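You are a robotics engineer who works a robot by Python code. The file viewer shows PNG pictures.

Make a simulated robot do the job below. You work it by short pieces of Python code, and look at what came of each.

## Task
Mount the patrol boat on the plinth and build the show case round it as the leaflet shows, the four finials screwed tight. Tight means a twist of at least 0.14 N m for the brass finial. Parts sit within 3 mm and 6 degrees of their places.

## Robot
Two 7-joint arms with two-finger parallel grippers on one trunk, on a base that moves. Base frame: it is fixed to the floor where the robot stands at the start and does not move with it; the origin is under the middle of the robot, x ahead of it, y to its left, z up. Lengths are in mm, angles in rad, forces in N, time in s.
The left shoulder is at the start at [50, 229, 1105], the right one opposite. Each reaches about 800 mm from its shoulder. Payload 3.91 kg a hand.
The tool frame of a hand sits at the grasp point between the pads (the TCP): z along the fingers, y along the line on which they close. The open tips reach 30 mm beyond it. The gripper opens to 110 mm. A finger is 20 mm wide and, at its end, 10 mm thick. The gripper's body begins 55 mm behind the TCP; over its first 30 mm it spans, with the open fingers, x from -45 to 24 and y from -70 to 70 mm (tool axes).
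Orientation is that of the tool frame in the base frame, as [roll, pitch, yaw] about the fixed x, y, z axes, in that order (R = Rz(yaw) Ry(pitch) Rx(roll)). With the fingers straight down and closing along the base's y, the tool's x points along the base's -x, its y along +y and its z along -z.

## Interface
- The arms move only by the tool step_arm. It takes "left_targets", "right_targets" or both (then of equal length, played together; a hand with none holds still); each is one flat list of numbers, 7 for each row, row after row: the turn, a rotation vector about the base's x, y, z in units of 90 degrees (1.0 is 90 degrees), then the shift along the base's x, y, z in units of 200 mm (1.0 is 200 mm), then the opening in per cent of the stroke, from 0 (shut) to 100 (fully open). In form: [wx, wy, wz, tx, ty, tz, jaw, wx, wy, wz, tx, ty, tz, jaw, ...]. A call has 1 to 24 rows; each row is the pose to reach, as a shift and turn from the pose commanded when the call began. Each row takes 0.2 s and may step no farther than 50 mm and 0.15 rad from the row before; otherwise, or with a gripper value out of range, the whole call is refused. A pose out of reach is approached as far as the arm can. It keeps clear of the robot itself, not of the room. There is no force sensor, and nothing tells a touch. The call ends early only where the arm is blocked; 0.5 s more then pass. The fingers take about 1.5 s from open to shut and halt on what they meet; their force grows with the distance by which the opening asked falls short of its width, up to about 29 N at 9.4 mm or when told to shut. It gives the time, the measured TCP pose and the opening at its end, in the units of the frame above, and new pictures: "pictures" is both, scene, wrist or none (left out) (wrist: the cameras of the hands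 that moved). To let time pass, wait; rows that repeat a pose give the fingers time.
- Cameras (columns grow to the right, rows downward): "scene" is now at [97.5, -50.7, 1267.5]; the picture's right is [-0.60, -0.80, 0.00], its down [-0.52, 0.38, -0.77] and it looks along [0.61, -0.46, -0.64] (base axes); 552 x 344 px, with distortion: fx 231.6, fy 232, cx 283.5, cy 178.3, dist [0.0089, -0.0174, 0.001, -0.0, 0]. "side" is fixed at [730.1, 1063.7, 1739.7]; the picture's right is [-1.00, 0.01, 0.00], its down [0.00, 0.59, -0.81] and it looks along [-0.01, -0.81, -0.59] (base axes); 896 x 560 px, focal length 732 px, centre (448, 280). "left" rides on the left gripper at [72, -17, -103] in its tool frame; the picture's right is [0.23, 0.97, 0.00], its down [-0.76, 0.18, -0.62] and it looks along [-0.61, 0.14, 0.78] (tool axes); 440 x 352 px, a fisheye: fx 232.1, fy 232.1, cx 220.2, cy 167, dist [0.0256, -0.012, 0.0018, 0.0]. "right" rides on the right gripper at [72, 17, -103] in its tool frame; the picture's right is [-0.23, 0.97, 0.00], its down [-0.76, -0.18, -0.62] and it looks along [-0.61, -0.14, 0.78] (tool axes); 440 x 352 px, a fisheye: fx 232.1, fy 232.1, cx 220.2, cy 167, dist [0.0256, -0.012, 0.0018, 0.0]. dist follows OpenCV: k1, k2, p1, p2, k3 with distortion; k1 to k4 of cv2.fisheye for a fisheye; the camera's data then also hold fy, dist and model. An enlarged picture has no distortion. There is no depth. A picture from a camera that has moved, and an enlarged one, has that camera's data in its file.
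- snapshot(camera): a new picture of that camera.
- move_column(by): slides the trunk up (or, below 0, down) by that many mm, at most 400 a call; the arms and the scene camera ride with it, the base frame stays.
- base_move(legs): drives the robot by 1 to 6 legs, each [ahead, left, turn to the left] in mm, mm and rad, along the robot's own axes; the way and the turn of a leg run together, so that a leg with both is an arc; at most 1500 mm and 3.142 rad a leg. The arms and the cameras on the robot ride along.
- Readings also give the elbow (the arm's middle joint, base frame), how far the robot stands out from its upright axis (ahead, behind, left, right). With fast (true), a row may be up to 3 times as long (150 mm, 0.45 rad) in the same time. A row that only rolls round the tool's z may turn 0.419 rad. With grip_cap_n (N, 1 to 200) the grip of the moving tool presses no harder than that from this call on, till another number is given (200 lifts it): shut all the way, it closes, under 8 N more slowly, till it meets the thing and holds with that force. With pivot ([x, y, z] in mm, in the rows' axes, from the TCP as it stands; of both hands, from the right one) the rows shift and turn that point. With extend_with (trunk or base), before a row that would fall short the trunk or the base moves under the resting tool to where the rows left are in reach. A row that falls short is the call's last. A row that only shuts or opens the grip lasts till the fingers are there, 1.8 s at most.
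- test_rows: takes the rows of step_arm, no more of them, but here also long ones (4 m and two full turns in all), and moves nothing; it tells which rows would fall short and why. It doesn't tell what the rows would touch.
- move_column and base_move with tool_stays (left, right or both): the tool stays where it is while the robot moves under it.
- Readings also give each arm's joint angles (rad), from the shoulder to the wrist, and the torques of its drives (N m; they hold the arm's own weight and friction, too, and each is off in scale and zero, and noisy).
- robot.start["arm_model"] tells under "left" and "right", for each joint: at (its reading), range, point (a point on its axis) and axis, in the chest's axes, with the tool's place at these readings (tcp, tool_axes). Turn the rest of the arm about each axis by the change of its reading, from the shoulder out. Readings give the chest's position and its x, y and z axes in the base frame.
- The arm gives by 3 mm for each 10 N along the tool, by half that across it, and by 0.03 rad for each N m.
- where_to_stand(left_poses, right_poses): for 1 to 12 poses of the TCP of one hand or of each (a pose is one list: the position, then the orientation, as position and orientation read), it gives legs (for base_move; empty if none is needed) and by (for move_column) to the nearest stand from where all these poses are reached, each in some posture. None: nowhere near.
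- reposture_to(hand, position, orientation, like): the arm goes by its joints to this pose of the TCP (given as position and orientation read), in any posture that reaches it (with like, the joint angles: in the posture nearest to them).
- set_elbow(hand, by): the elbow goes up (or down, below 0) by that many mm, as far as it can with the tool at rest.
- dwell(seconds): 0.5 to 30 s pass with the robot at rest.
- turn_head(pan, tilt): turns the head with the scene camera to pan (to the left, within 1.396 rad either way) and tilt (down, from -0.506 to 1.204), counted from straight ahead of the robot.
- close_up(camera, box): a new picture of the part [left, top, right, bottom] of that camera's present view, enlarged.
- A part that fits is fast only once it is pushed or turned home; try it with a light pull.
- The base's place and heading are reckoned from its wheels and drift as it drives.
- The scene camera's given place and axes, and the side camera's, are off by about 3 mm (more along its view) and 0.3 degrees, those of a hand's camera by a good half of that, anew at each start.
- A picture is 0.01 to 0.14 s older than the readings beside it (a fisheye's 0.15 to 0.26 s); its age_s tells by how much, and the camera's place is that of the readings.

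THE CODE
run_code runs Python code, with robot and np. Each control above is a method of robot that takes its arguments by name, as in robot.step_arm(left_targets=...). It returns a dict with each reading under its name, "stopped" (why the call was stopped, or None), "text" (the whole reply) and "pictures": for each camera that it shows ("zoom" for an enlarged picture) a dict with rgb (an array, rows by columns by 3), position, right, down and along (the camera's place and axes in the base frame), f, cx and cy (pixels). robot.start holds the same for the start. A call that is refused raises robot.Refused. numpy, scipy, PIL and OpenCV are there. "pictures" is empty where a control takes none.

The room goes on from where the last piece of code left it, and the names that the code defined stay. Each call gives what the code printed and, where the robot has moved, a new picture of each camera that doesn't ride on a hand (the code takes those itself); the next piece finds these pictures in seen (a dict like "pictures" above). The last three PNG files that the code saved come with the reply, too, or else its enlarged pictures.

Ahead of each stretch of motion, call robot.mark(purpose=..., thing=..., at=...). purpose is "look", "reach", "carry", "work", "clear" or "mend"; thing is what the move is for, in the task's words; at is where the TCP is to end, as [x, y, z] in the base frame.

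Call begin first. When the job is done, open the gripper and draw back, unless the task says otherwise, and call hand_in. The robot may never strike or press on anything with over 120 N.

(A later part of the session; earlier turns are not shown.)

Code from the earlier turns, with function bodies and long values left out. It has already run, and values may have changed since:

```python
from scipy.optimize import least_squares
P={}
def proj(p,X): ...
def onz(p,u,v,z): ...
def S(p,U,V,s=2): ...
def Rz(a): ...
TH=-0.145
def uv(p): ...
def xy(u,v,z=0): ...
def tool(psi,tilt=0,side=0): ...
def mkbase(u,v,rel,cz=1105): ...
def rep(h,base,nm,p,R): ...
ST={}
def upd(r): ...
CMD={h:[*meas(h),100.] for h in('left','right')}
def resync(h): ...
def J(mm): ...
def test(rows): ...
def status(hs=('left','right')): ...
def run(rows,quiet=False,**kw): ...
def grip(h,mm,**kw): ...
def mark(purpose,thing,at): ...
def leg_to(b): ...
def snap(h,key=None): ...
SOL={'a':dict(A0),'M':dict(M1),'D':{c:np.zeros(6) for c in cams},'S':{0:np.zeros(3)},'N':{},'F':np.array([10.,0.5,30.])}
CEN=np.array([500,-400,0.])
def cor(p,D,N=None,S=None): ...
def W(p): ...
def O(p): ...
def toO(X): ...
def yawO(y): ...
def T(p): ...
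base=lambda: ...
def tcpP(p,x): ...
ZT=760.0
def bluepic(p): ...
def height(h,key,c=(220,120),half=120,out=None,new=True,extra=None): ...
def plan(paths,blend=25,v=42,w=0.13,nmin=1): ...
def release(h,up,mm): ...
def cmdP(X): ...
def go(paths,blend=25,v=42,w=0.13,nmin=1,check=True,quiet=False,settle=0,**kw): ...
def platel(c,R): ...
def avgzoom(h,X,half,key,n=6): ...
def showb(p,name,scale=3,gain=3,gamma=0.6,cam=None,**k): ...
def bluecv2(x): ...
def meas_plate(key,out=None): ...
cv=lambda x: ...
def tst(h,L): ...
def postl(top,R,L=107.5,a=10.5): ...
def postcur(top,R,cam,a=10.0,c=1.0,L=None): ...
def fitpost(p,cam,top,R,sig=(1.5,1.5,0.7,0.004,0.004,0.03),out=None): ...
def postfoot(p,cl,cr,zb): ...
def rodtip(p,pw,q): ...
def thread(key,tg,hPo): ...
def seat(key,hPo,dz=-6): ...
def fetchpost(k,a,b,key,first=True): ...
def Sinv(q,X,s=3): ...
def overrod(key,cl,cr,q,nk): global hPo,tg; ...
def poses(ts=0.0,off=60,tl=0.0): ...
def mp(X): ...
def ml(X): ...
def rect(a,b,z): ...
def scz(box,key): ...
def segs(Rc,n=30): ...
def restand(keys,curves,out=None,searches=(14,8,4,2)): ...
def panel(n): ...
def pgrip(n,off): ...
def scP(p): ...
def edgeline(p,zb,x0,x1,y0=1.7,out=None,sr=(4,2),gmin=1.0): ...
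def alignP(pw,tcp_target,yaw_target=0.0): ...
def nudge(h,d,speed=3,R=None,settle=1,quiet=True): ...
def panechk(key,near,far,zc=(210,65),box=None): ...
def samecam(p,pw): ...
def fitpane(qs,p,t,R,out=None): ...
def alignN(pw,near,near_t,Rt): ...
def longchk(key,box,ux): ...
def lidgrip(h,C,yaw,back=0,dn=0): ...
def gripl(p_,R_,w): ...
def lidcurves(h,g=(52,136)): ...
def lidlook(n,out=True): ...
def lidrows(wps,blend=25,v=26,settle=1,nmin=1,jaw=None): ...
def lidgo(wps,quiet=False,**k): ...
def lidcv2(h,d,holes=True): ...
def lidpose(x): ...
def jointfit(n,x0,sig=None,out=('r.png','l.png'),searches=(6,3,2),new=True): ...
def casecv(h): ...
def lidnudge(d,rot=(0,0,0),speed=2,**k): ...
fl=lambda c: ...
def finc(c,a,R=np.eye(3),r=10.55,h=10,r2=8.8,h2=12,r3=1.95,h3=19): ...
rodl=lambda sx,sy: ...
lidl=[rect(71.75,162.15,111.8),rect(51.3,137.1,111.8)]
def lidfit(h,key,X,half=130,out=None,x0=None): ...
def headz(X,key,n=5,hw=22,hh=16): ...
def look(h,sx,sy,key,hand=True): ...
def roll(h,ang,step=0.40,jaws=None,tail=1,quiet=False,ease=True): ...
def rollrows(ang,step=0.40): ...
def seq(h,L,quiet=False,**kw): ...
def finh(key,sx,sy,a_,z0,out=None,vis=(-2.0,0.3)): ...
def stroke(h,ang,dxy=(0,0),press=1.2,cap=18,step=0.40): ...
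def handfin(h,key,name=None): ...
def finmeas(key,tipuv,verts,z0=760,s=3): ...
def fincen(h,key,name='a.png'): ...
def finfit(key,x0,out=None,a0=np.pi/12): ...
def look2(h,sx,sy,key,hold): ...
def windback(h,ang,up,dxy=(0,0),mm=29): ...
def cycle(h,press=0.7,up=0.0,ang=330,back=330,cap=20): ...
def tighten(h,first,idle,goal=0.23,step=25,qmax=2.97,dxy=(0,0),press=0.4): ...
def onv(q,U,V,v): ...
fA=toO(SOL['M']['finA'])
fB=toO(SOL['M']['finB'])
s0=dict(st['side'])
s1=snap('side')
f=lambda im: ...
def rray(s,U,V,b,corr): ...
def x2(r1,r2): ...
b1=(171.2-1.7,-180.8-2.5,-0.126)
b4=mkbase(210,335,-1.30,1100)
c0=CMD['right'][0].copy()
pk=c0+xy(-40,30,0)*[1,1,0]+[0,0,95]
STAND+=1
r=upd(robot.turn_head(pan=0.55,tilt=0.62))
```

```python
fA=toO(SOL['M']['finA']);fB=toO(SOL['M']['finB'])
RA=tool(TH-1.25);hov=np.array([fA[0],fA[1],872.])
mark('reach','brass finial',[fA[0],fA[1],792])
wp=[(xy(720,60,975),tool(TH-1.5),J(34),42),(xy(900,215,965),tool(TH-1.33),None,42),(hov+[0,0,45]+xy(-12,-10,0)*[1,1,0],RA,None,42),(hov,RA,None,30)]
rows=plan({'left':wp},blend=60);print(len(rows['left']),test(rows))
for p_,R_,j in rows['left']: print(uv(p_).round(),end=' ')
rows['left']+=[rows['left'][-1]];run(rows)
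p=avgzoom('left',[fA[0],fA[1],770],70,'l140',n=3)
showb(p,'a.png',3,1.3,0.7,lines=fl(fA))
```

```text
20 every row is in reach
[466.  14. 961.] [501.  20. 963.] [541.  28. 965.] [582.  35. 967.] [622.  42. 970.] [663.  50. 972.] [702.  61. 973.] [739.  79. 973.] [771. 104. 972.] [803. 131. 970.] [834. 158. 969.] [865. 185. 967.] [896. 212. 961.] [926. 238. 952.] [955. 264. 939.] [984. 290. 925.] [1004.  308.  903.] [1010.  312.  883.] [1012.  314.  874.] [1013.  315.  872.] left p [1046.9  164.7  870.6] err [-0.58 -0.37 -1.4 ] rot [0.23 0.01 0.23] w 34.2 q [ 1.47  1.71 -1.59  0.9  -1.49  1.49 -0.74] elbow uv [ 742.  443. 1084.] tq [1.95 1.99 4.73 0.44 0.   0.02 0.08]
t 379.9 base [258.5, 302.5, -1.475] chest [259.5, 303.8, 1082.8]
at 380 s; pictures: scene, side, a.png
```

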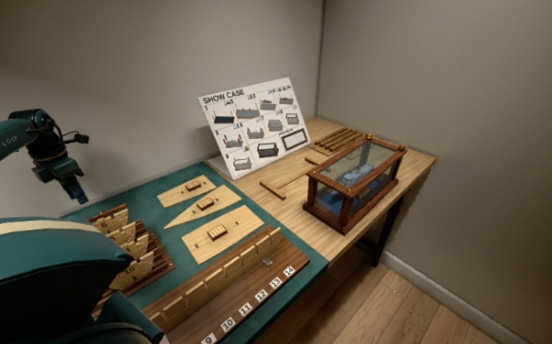

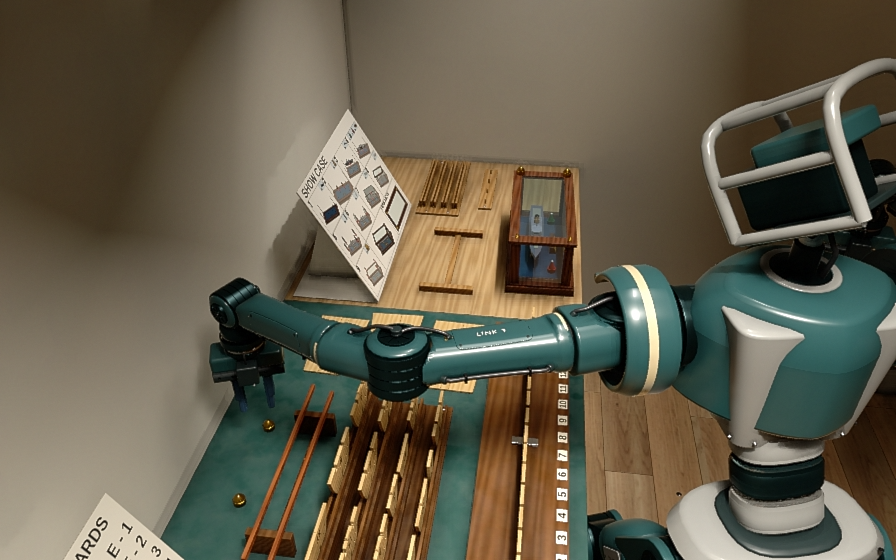

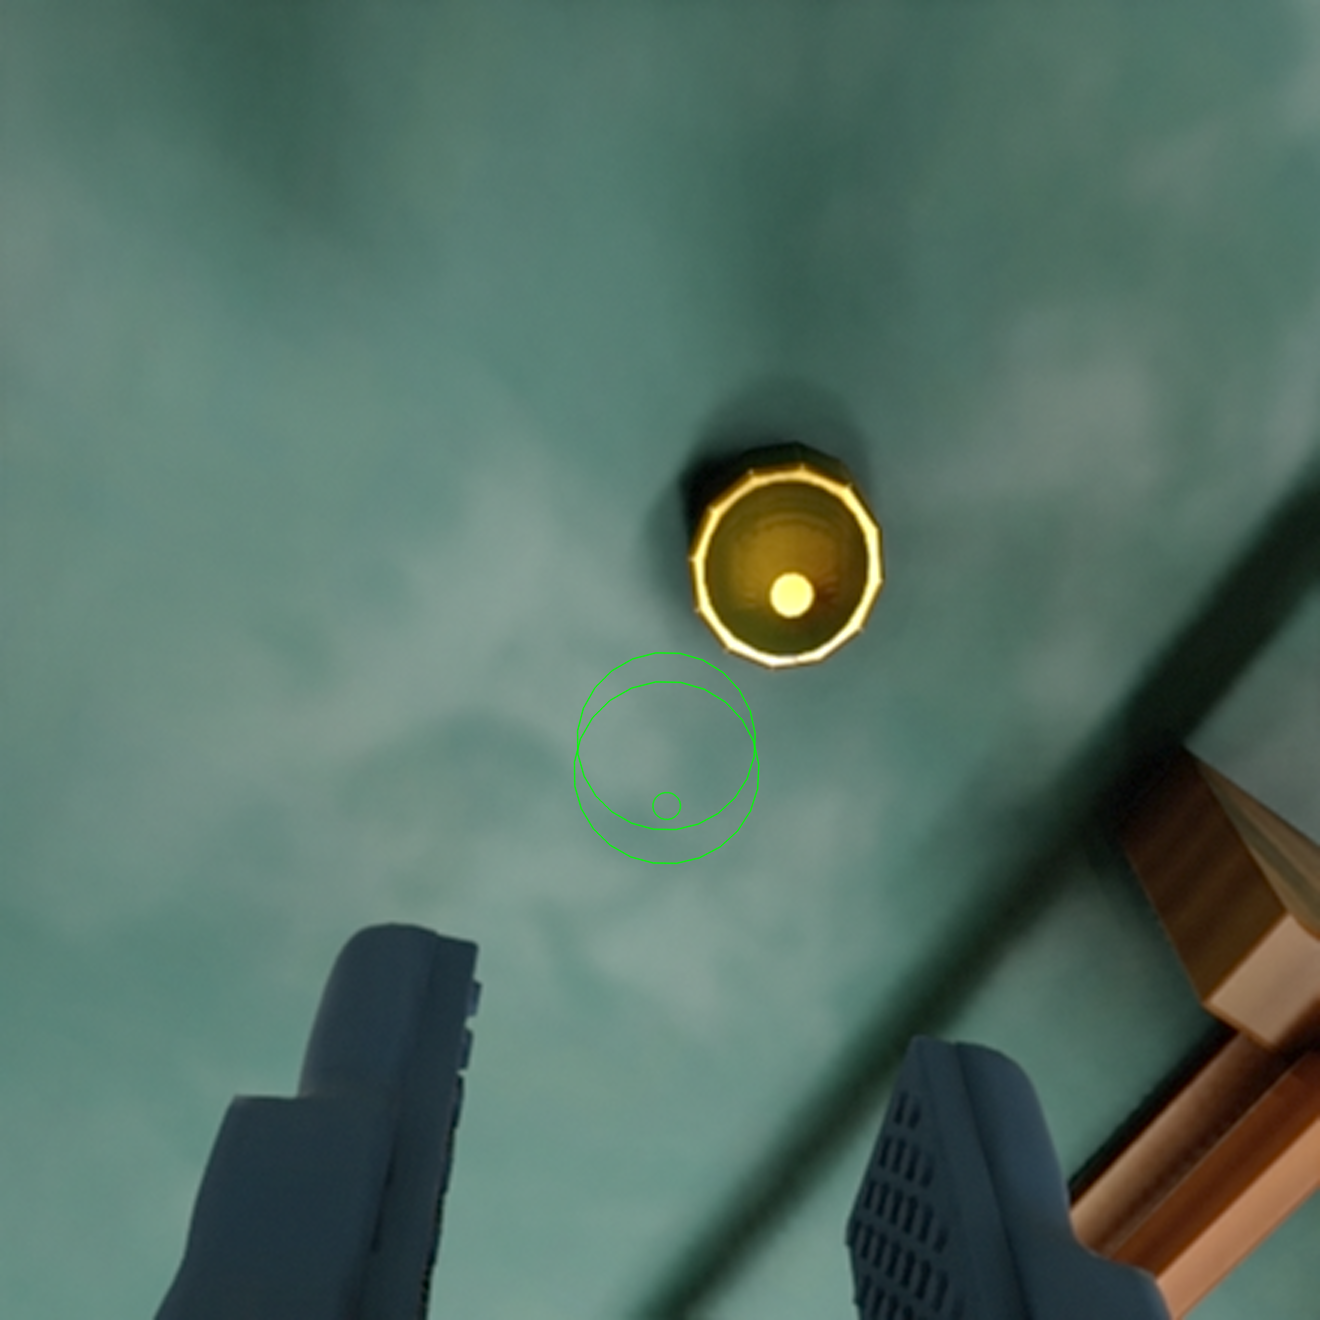

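```python
tipA,psg,t=finmeas('l140',(791,595),[(802,468),(751,472),(712,510),(692,560),(698,610),(852,488),(882,528),(884,580),(862,628),(825,662),(773,668)])
print('shift',tipA-fA)
acc=0
for i in range(4):
    z=scz([295,125,415,240],'sc40');acc=acc+z['rgb'].astype(float)
z['rgb']=acc/4
fins=[np.array(c) for c in finc([56,-146,111.3],0,r=10.35)[:2]+finc([-56,-146,111.3],0,r=10.35)[:2]]
showb(z,'a.png',2,1.5,0.6,cam=scP(z),lines=lidl+[rect(71.75,162.15,103.8)]+rodl(1,1)+rodl(-1,1)+fins)
print(CEN)
```

```text
tip [1044.6   140.05  779.  ] tcp [1046.88  165.07  870.6 ] radii [ 9.9  10.25  9.82  9.94 10.04 10.19 10.58 10.38 10.22 10.5  10.12] flat turn deg -8.2
shift [ -2.88 -25.02   1.  ]
[ 500. -400.    0.]
at 380 s; pictures: a.png
```

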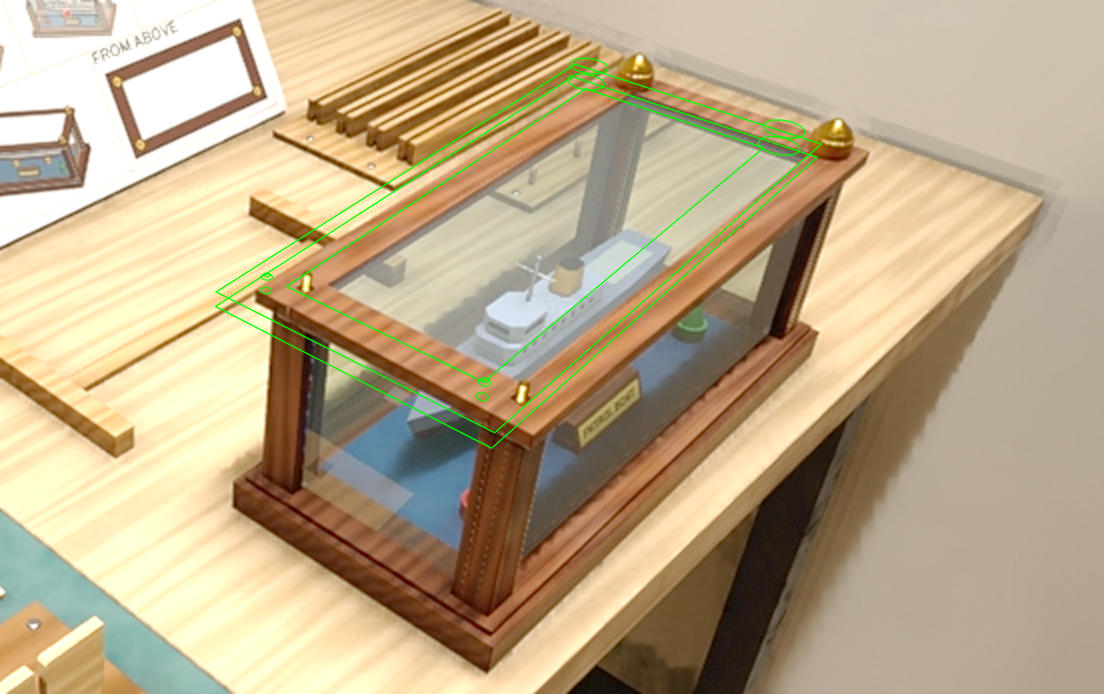

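```python
z=P['sc40']
obs=[([56,146,120.3],(308,275)),([-56,146,120.3],(525,382)),([56,-146,130.3],(641,54)),([-56,-146,130.3],(838,120)),([71.75,162.15,111.8],(257,293)),([-71.75,162.15,111.8],(532,437)),([-71.75,-162.15,111.8],(868,152))]
def res(x):
    q=cor(z,SOL['D']['scene'],None,x);r=[(Sinv(q,mp([X])[0],2)-np.array(U))/1.5 for X,U in obs]
    SOL['S'][STAND]=x;return np.concatenate(r+[(toO(SOL['M']['finA'])-tipA)[:2]/3])
so=least_squares(res,SOL['S'][STAND].copy(),x_scale=[1,1,.002]);SOL['S'][STAND]=so.x;print(so.x,'%.4f'%so.x[2],so.fun.round(1))
PYO=yawO(SOL['a']['pyaw'])
showb(z,'a.png',2,1.5,0.6,cam=scP(z),lines=lidl+[rect(71.75,162.15,103.8)]+rodl(1,1)+rodl(-1,1)+fins)
fB=toO(SOL['M']['finB']);print(toO(SOL['M']['finA']),fB,cmdP([56,146,0]),cmdP([-56,146,0]))
```

```text
[17.14  6.49  0.03] 0.0305 [-0.6 -0.4  0.1  1.  -1.8  0.9 -0.2  0.4 -0.9 -1.7  1.4 -0.5  1.6 -0.   0.2 -0.1]
[1045.33  139.73  778.  ] [1066.13  297.3   777.47] [ 564.97 -257.52  783.49] [ 454.06 -241.97  783.49]
at 380 s; pictures: a.png
```

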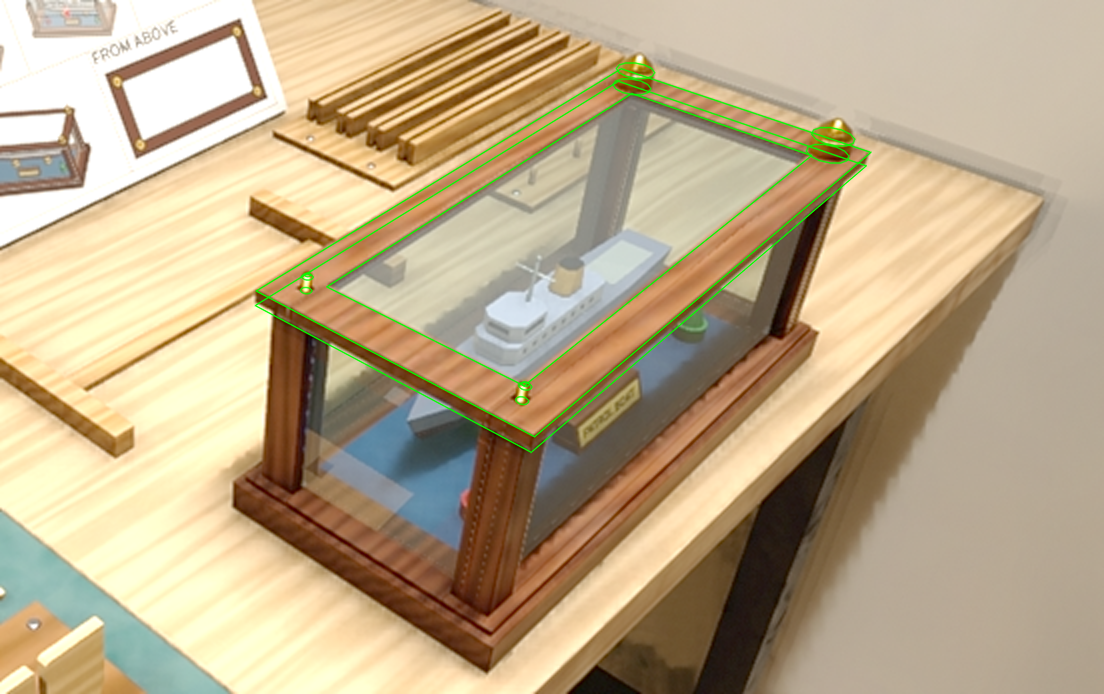

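```python
gA=CMD['left'][0]+(tipA-t)*[1,1,0];gA[2]=ZT+32.3
mark('reach','brass finial',gA)
go({'left':[(gA+[0,0,40],tool(psg),J(31),25),(gA+[0,0,14],tool(psg),J(31),20)]},blend=15,settle=1)
p=avgzoom('left',[tipA[0],tipA[1],770],40,'l141',n=4)
showb(p,'a.png',3,1.3,0.7,lines=finc([tipA[0],tipA[1],760],psg+np.pi/12,r=10.35,h2=11.2,r2=9))
```

```text
left p [1042.6  141.9  805.4] err [-2.61  1.84 -0.9 ] rot [0.11 0.15 0.41] w 30.9 q [ 1.35  1.6  -1.75  0.83 -1.28  1.28 -0.88] elbow uv [ 749.  416. 1076.] tq [ 3.13  3.64  4.17 -1.05  0.04  0.16 -0.04]
t 381.7 base [258.5, 302.4, -1.475] chest [259.5, 303.8, 1082.8]
at 382 s; pictures: scene, side, a.png
```

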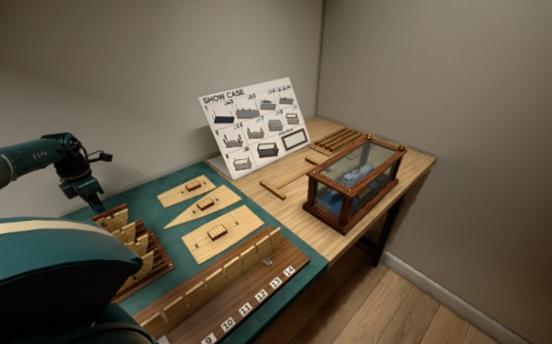

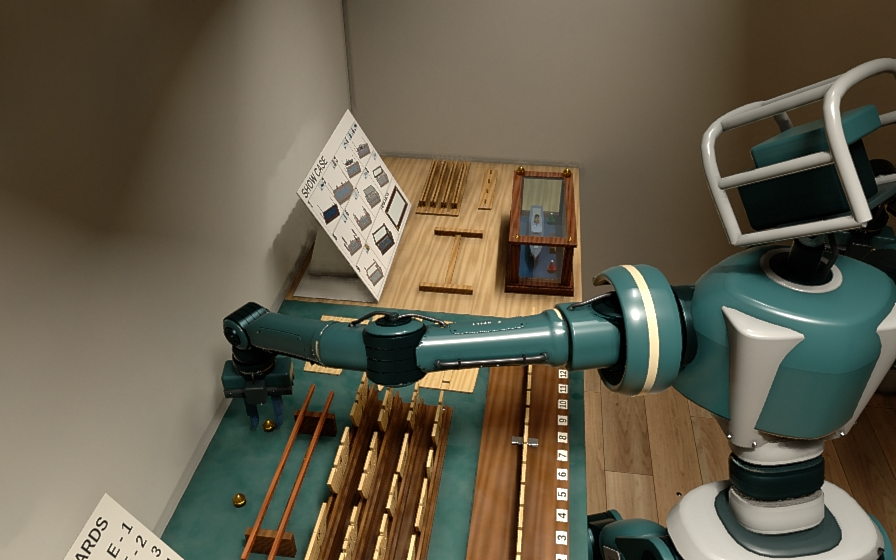

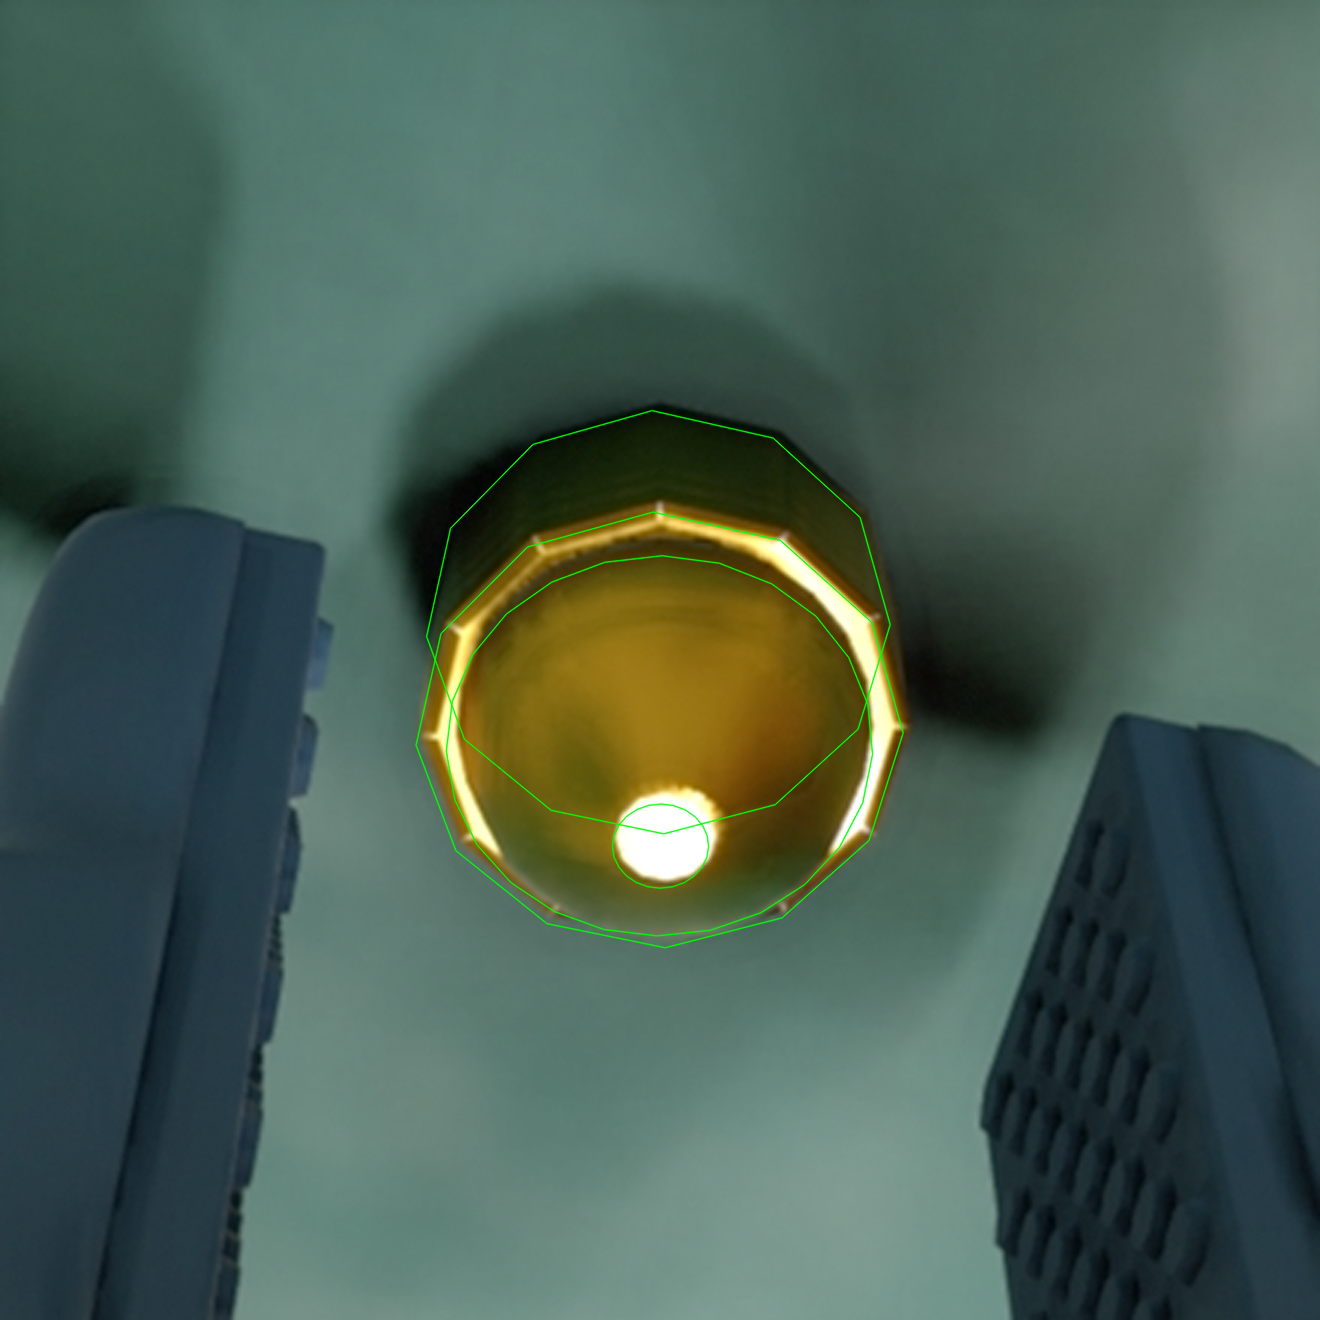

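```python
tip2,psg2,t=finmeas('l141',(665,838),[(660,506),(785,536),(877,617),(905,728),(537,541),(452,627),(425,737)])
g=CMD['left'][0]+(tip2-t)*[1,1,0];g[2]=ZT+32.3
go({'left':[(g,None,None,10)]},settle=1)
handfin('left','l142','a.png');print(P['l142']['tcp'][0])
```

```text
tip [1044.51  139.64  779.  ] tcp [1043.56  141.29  805.66] radii [10.22 10.18 10.3  10.24 10.13 10.05 10.13] flat turn deg -0.9
left p [1045.1  138.7  792.1] err [-1.06  0.29 -0.2 ] rot [0.11 0.15 0.41] w 30.9 q [ 1.31  1.57 -1.79  0.79 -1.23  1.24 -0.9 ] elbow uv [ 751.  403. 1075.] tq [ 3.6   5.12  3.82 -0.74 -0.06 -0.01  0.05]
t 382.8 base [258.5, 302.4, -1.475] chest [259.4, 303.9, 1082.8]
[1045.26  138.69  792.08]
at 383 s; pictures: scene, side, a.png
```

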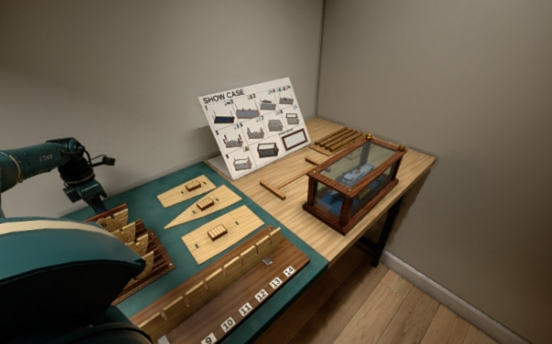

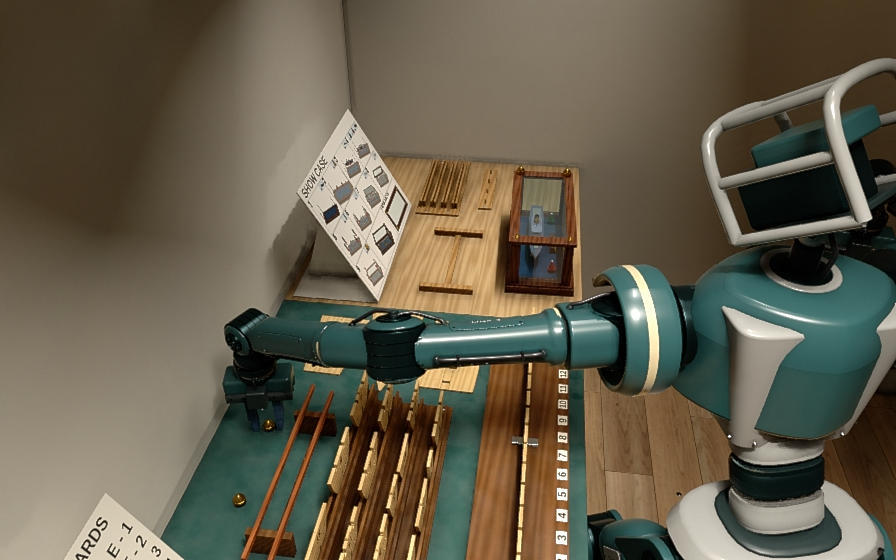

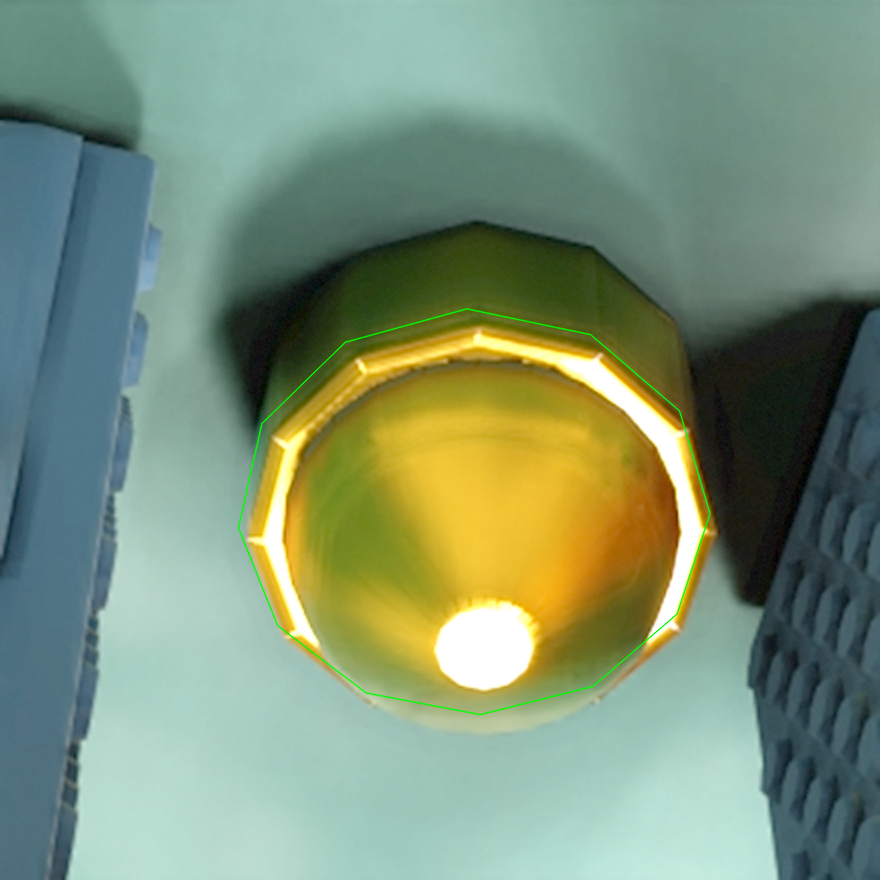

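```python
d=CMD['left'][1]@np.array([-0.8,0.2,0.3])
seq('left',[(0,d,CMD['left'][2]),(0,d,CMD['left'][2]),(0,d,0)],grip_cap_n=20)
handfin('left','l143','a.png');print(P['l143']['tcp'][0])
```

```text
left p [1045.1  138.6  792.2] err [-0.83 -0.6   0.2 ] rot [ 0.17  0.1  -0.22] w 19.9 q [ 1.31  1.57 -1.78  0.79 -1.23  1.24 -0.91] elbow uv [ 751.  403. 1075.] tq [ 3.62  5.05  4.01 -1.04 -0.02  0.1  -0.02]
t 383.8 base [258.5, 302.4, -1.475] chest [259.5, 303.8, 1082.8]
[1045.62  138.61  791.76]
at 384 s; pictures: scene, side, a.png
```

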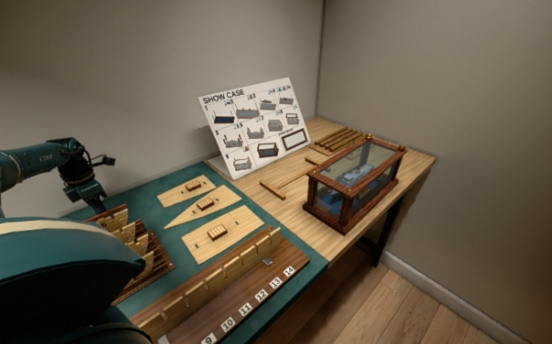

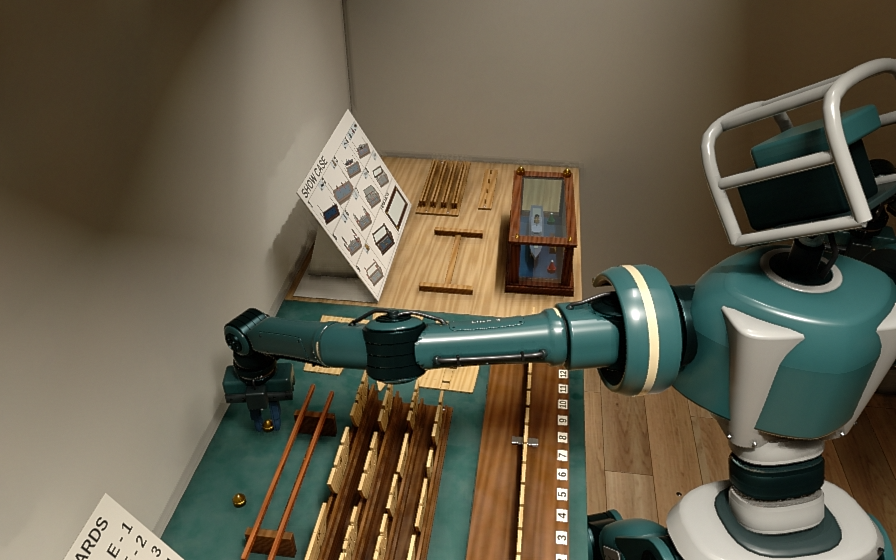

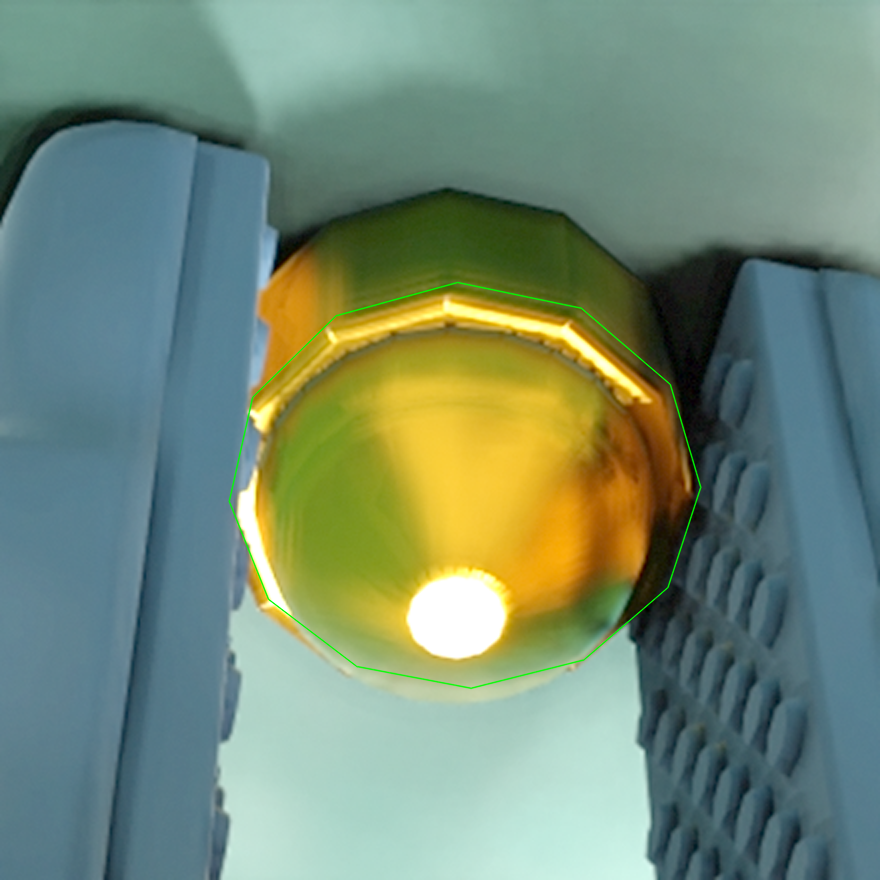

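```python
hold=np.array([-0.8,0,31.9]);c0=CMD['left'][0].copy();R0=CMD['left'][1];psi0=np.arctan2(R0[1,0],R0[0,0]);psi1=TH+0.93
a=lambda f:tool(psi0+f*(psi1-psi0));hov=cmdP([56,146,120.3+22])-a(1)@hold
mark('carry','brass finial',cmdP([56,146,114.3])-a(1)@hold)
wp=[(c0+[0,0,25],a(0.01),None,30),(c0+[0,0,135],a(0.14),None,42),(xy(880,190,962),a(0.38),None,42),(xy(700,-10,975),a(0.72),None,42),(hov+[0,0,12]+xy(12,22,0),a(0.95),None,42),(hov,a(1),None,25)]
rows=plan({'left':wp},blend=45,w=0.145);print(len(rows['left']),test(rows))
for p_,R_,j in rows['left']: print(uv(p_).round(),uv(p_+R_@[105,-17,-100]).round()[:2],end=' ')
rows['left']+=[rows['left'][-1]];run(rows)
print(ST["left joints allow a turn about the tool's z of"])
def headz(X,key,n=5,hw=18,hh=13):
    s=snap('scene');s['stand']=STAND;u=np.array(proj(O(s),cmdP(X))).ravel();acc=0
    for i in range(n):
        z=scz([int(u[0])-hw,int(u[1])-hh,int(u[0])+hw,int(u[1])+hh],key);acc=acc+z['rgb'].astype(float)
    z['rgb']=acc/n;return z
look2('left',1,1,'l144',hold)
```

```text
22 every row is in reach
[1015.  289.  802.] [1051.  189.] [1015.  289.  832.] [1057.  191.] [1015.  289.  873.] [1067.  196.] [1009.  285.  912.] [1073.  200.] [986. 268. 934.] [1061.  192.] [954. 244. 943.] [1038.  180.] [922. 221. 951.] [1014.  168.] [890. 196. 959.] [989. 156.] [861. 168. 963.] [963. 140.] [833. 138. 965.] [938. 123.] [806. 108. 967.] [912. 105.] [779.  77. 969.] [884.  88.] [751.  47. 971.] [855.  70.] [724.  17. 973.] [825.  52.] [698. -15. 974.] [794.  32.] [675. -48. 974.] [764.  11.] [653. -83. 972.] [733. -13.] [ 631. -117.  971.] [701. -37.] [ 609. -150.  969.] [669. -62.] [ 601. -165.  962.] [654. -72.] [ 598. -171.  959.] [647. -77.] [ 597. -173.  958.] [646. -78.] left p [ 564.9 -255.8  957.4] err [-0.64  1.15 -0.29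] rot [-0.11  0.06  0.06] w 19.8 q [ 1.62  0.56 -1.44  1.09 -1.61  1.73  2.78] elbow uv [ 658.  120. 1101.] tq [15.56 -0.06  5.97  1.13 -0.06  0.06  0.02]
t 388.6 base [258.5, 302.5, -1.475] chest [258.6, 302.5, 1084.9]
[5.76, -0.175]
tcp [ 56.18 146.97 174.33] bottom [ 55.67 146.28 142.43] cmd [ 56.48 146.64 174.2 ]
at 389 s; pictures: scene, side, a.png, b.png
```

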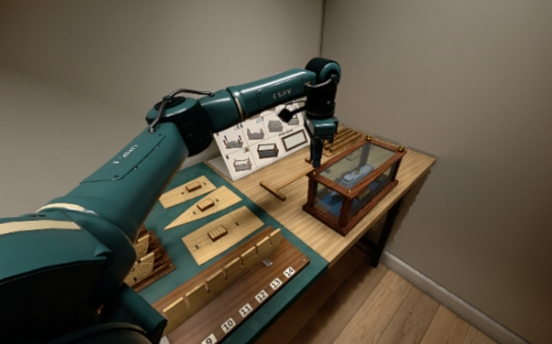

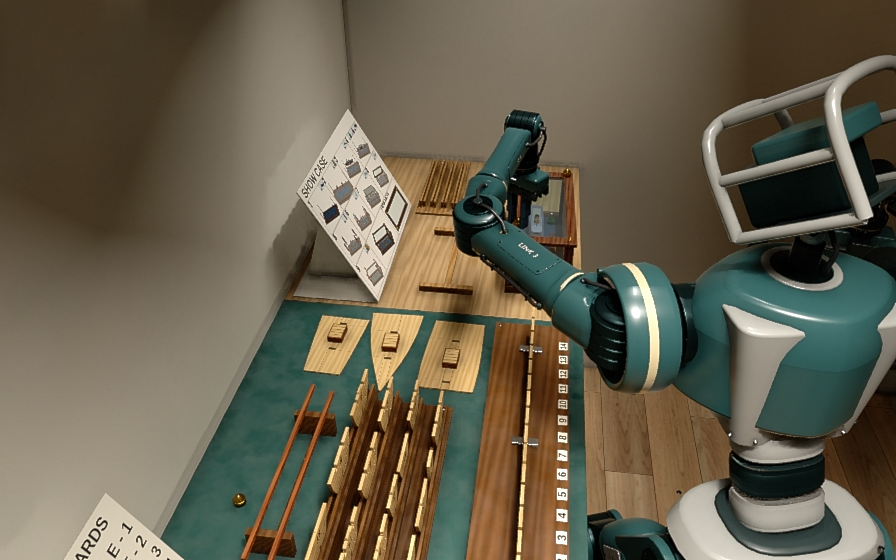

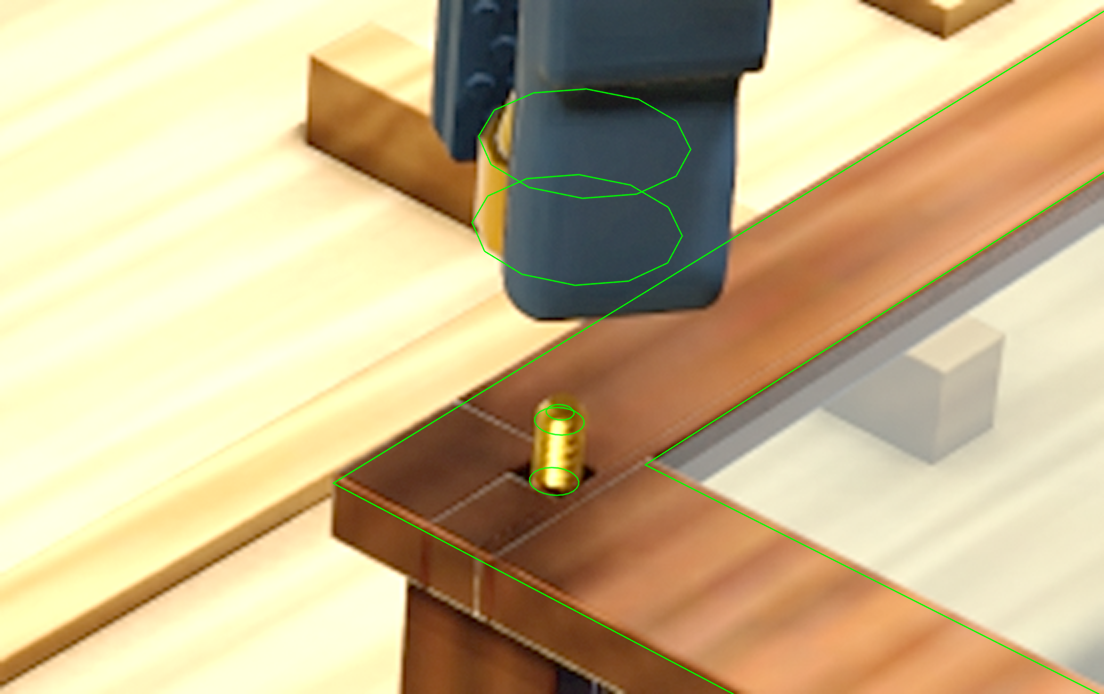

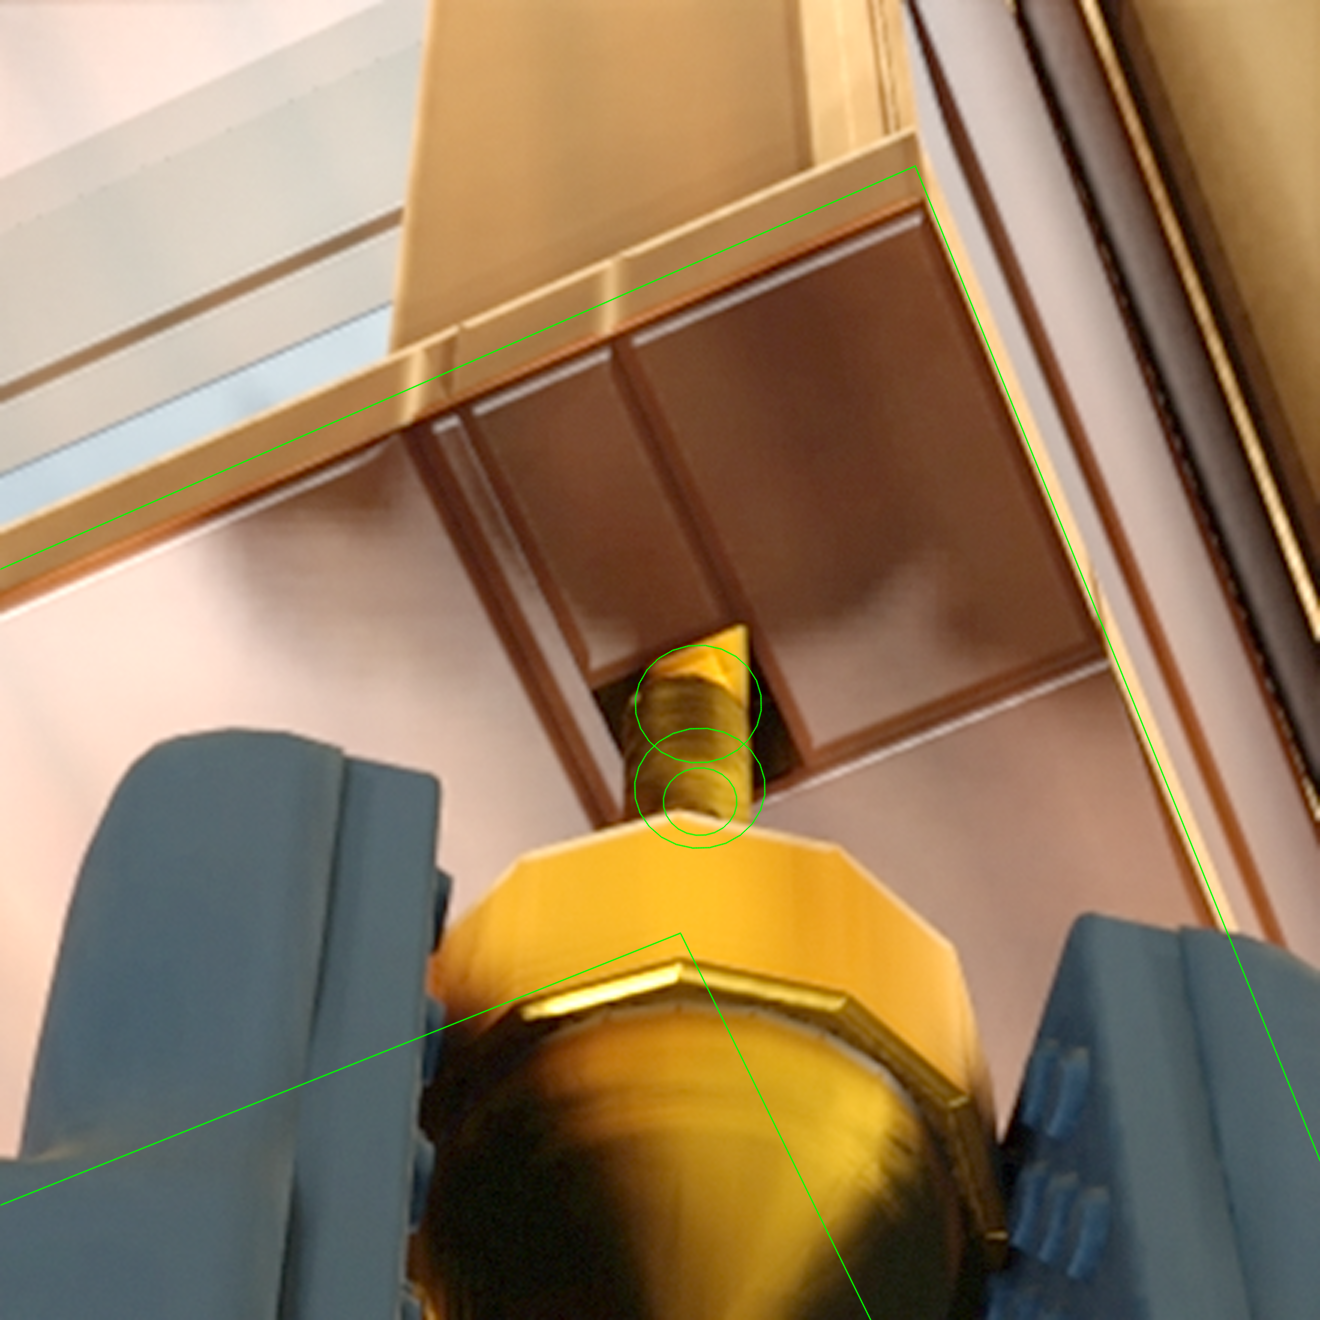

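```python
p=P['l144'];qt=T(p);t,R=tcpP(p,np.zeros(6))
fv=[onz(*S(qt,U,V,3),31.9) for U,V in((680,812),(520,860),(838,848),(952,945))];print(fv)
for z in(54,55,56): print('rod side',onz(*S(qt,688,805,3),z),'hole',onz(*S(qt,698,727,3),z+7))
print(R[:,0],R[:,1],R[:,2])
```

```text
[array([ 9.22, -2.79, 31.9 ]), array([ 6.36, -7.53, 31.9 ]), array([ 9.13,  2.56, 31.9 ]), array([ 6.55,  7.16, 31.9 ])]
rod side [-1.01  0.03 54.  ] hole [-1.01  0.48 61.  ]
rod side [-1.49  0.15 55.  ] hole [-1.47  0.6  62.  ]
rod side [-1.97  0.27 56.  ] hole [-1.93  0.71 63.  ]
[ 0.6  0.8 -0. ] [ 0.8 -0.6  0. ] [-0. -0. -1.]
at 389 s; pictures: none, as the robot has not moved
```

```python
d=R@np.array([-0.2,0.25,0])
nudge('left',[d[0],d[1],-19],speed=12,quiet=False)
look2('left',1,1,'l145',hold)
```

```text
left p [ 565.1 -257.1  938. ] err [-0.48  0.17 -0.69] rot [-0.11  0.06  0.06] w 19.8 q [ 1.59  0.57 -1.44  1.1  -1.62  1.7   2.78] elbow uv [ 660.  118. 1092.] tq [15.58  0.35  5.84  1.62 -0.04  0.1   0.1 ]
t 389.6 base [258.5, 302.5, -1.475] chest [258.7, 302.5, 1084.9]
tcp [ 56.47 146.32 154.81] bottom [ 55.98 145.64 122.91] cmd [ 56.56 146.33 155.2 ]
at 390 s; pictures: scene, side, a.png, b.png
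```

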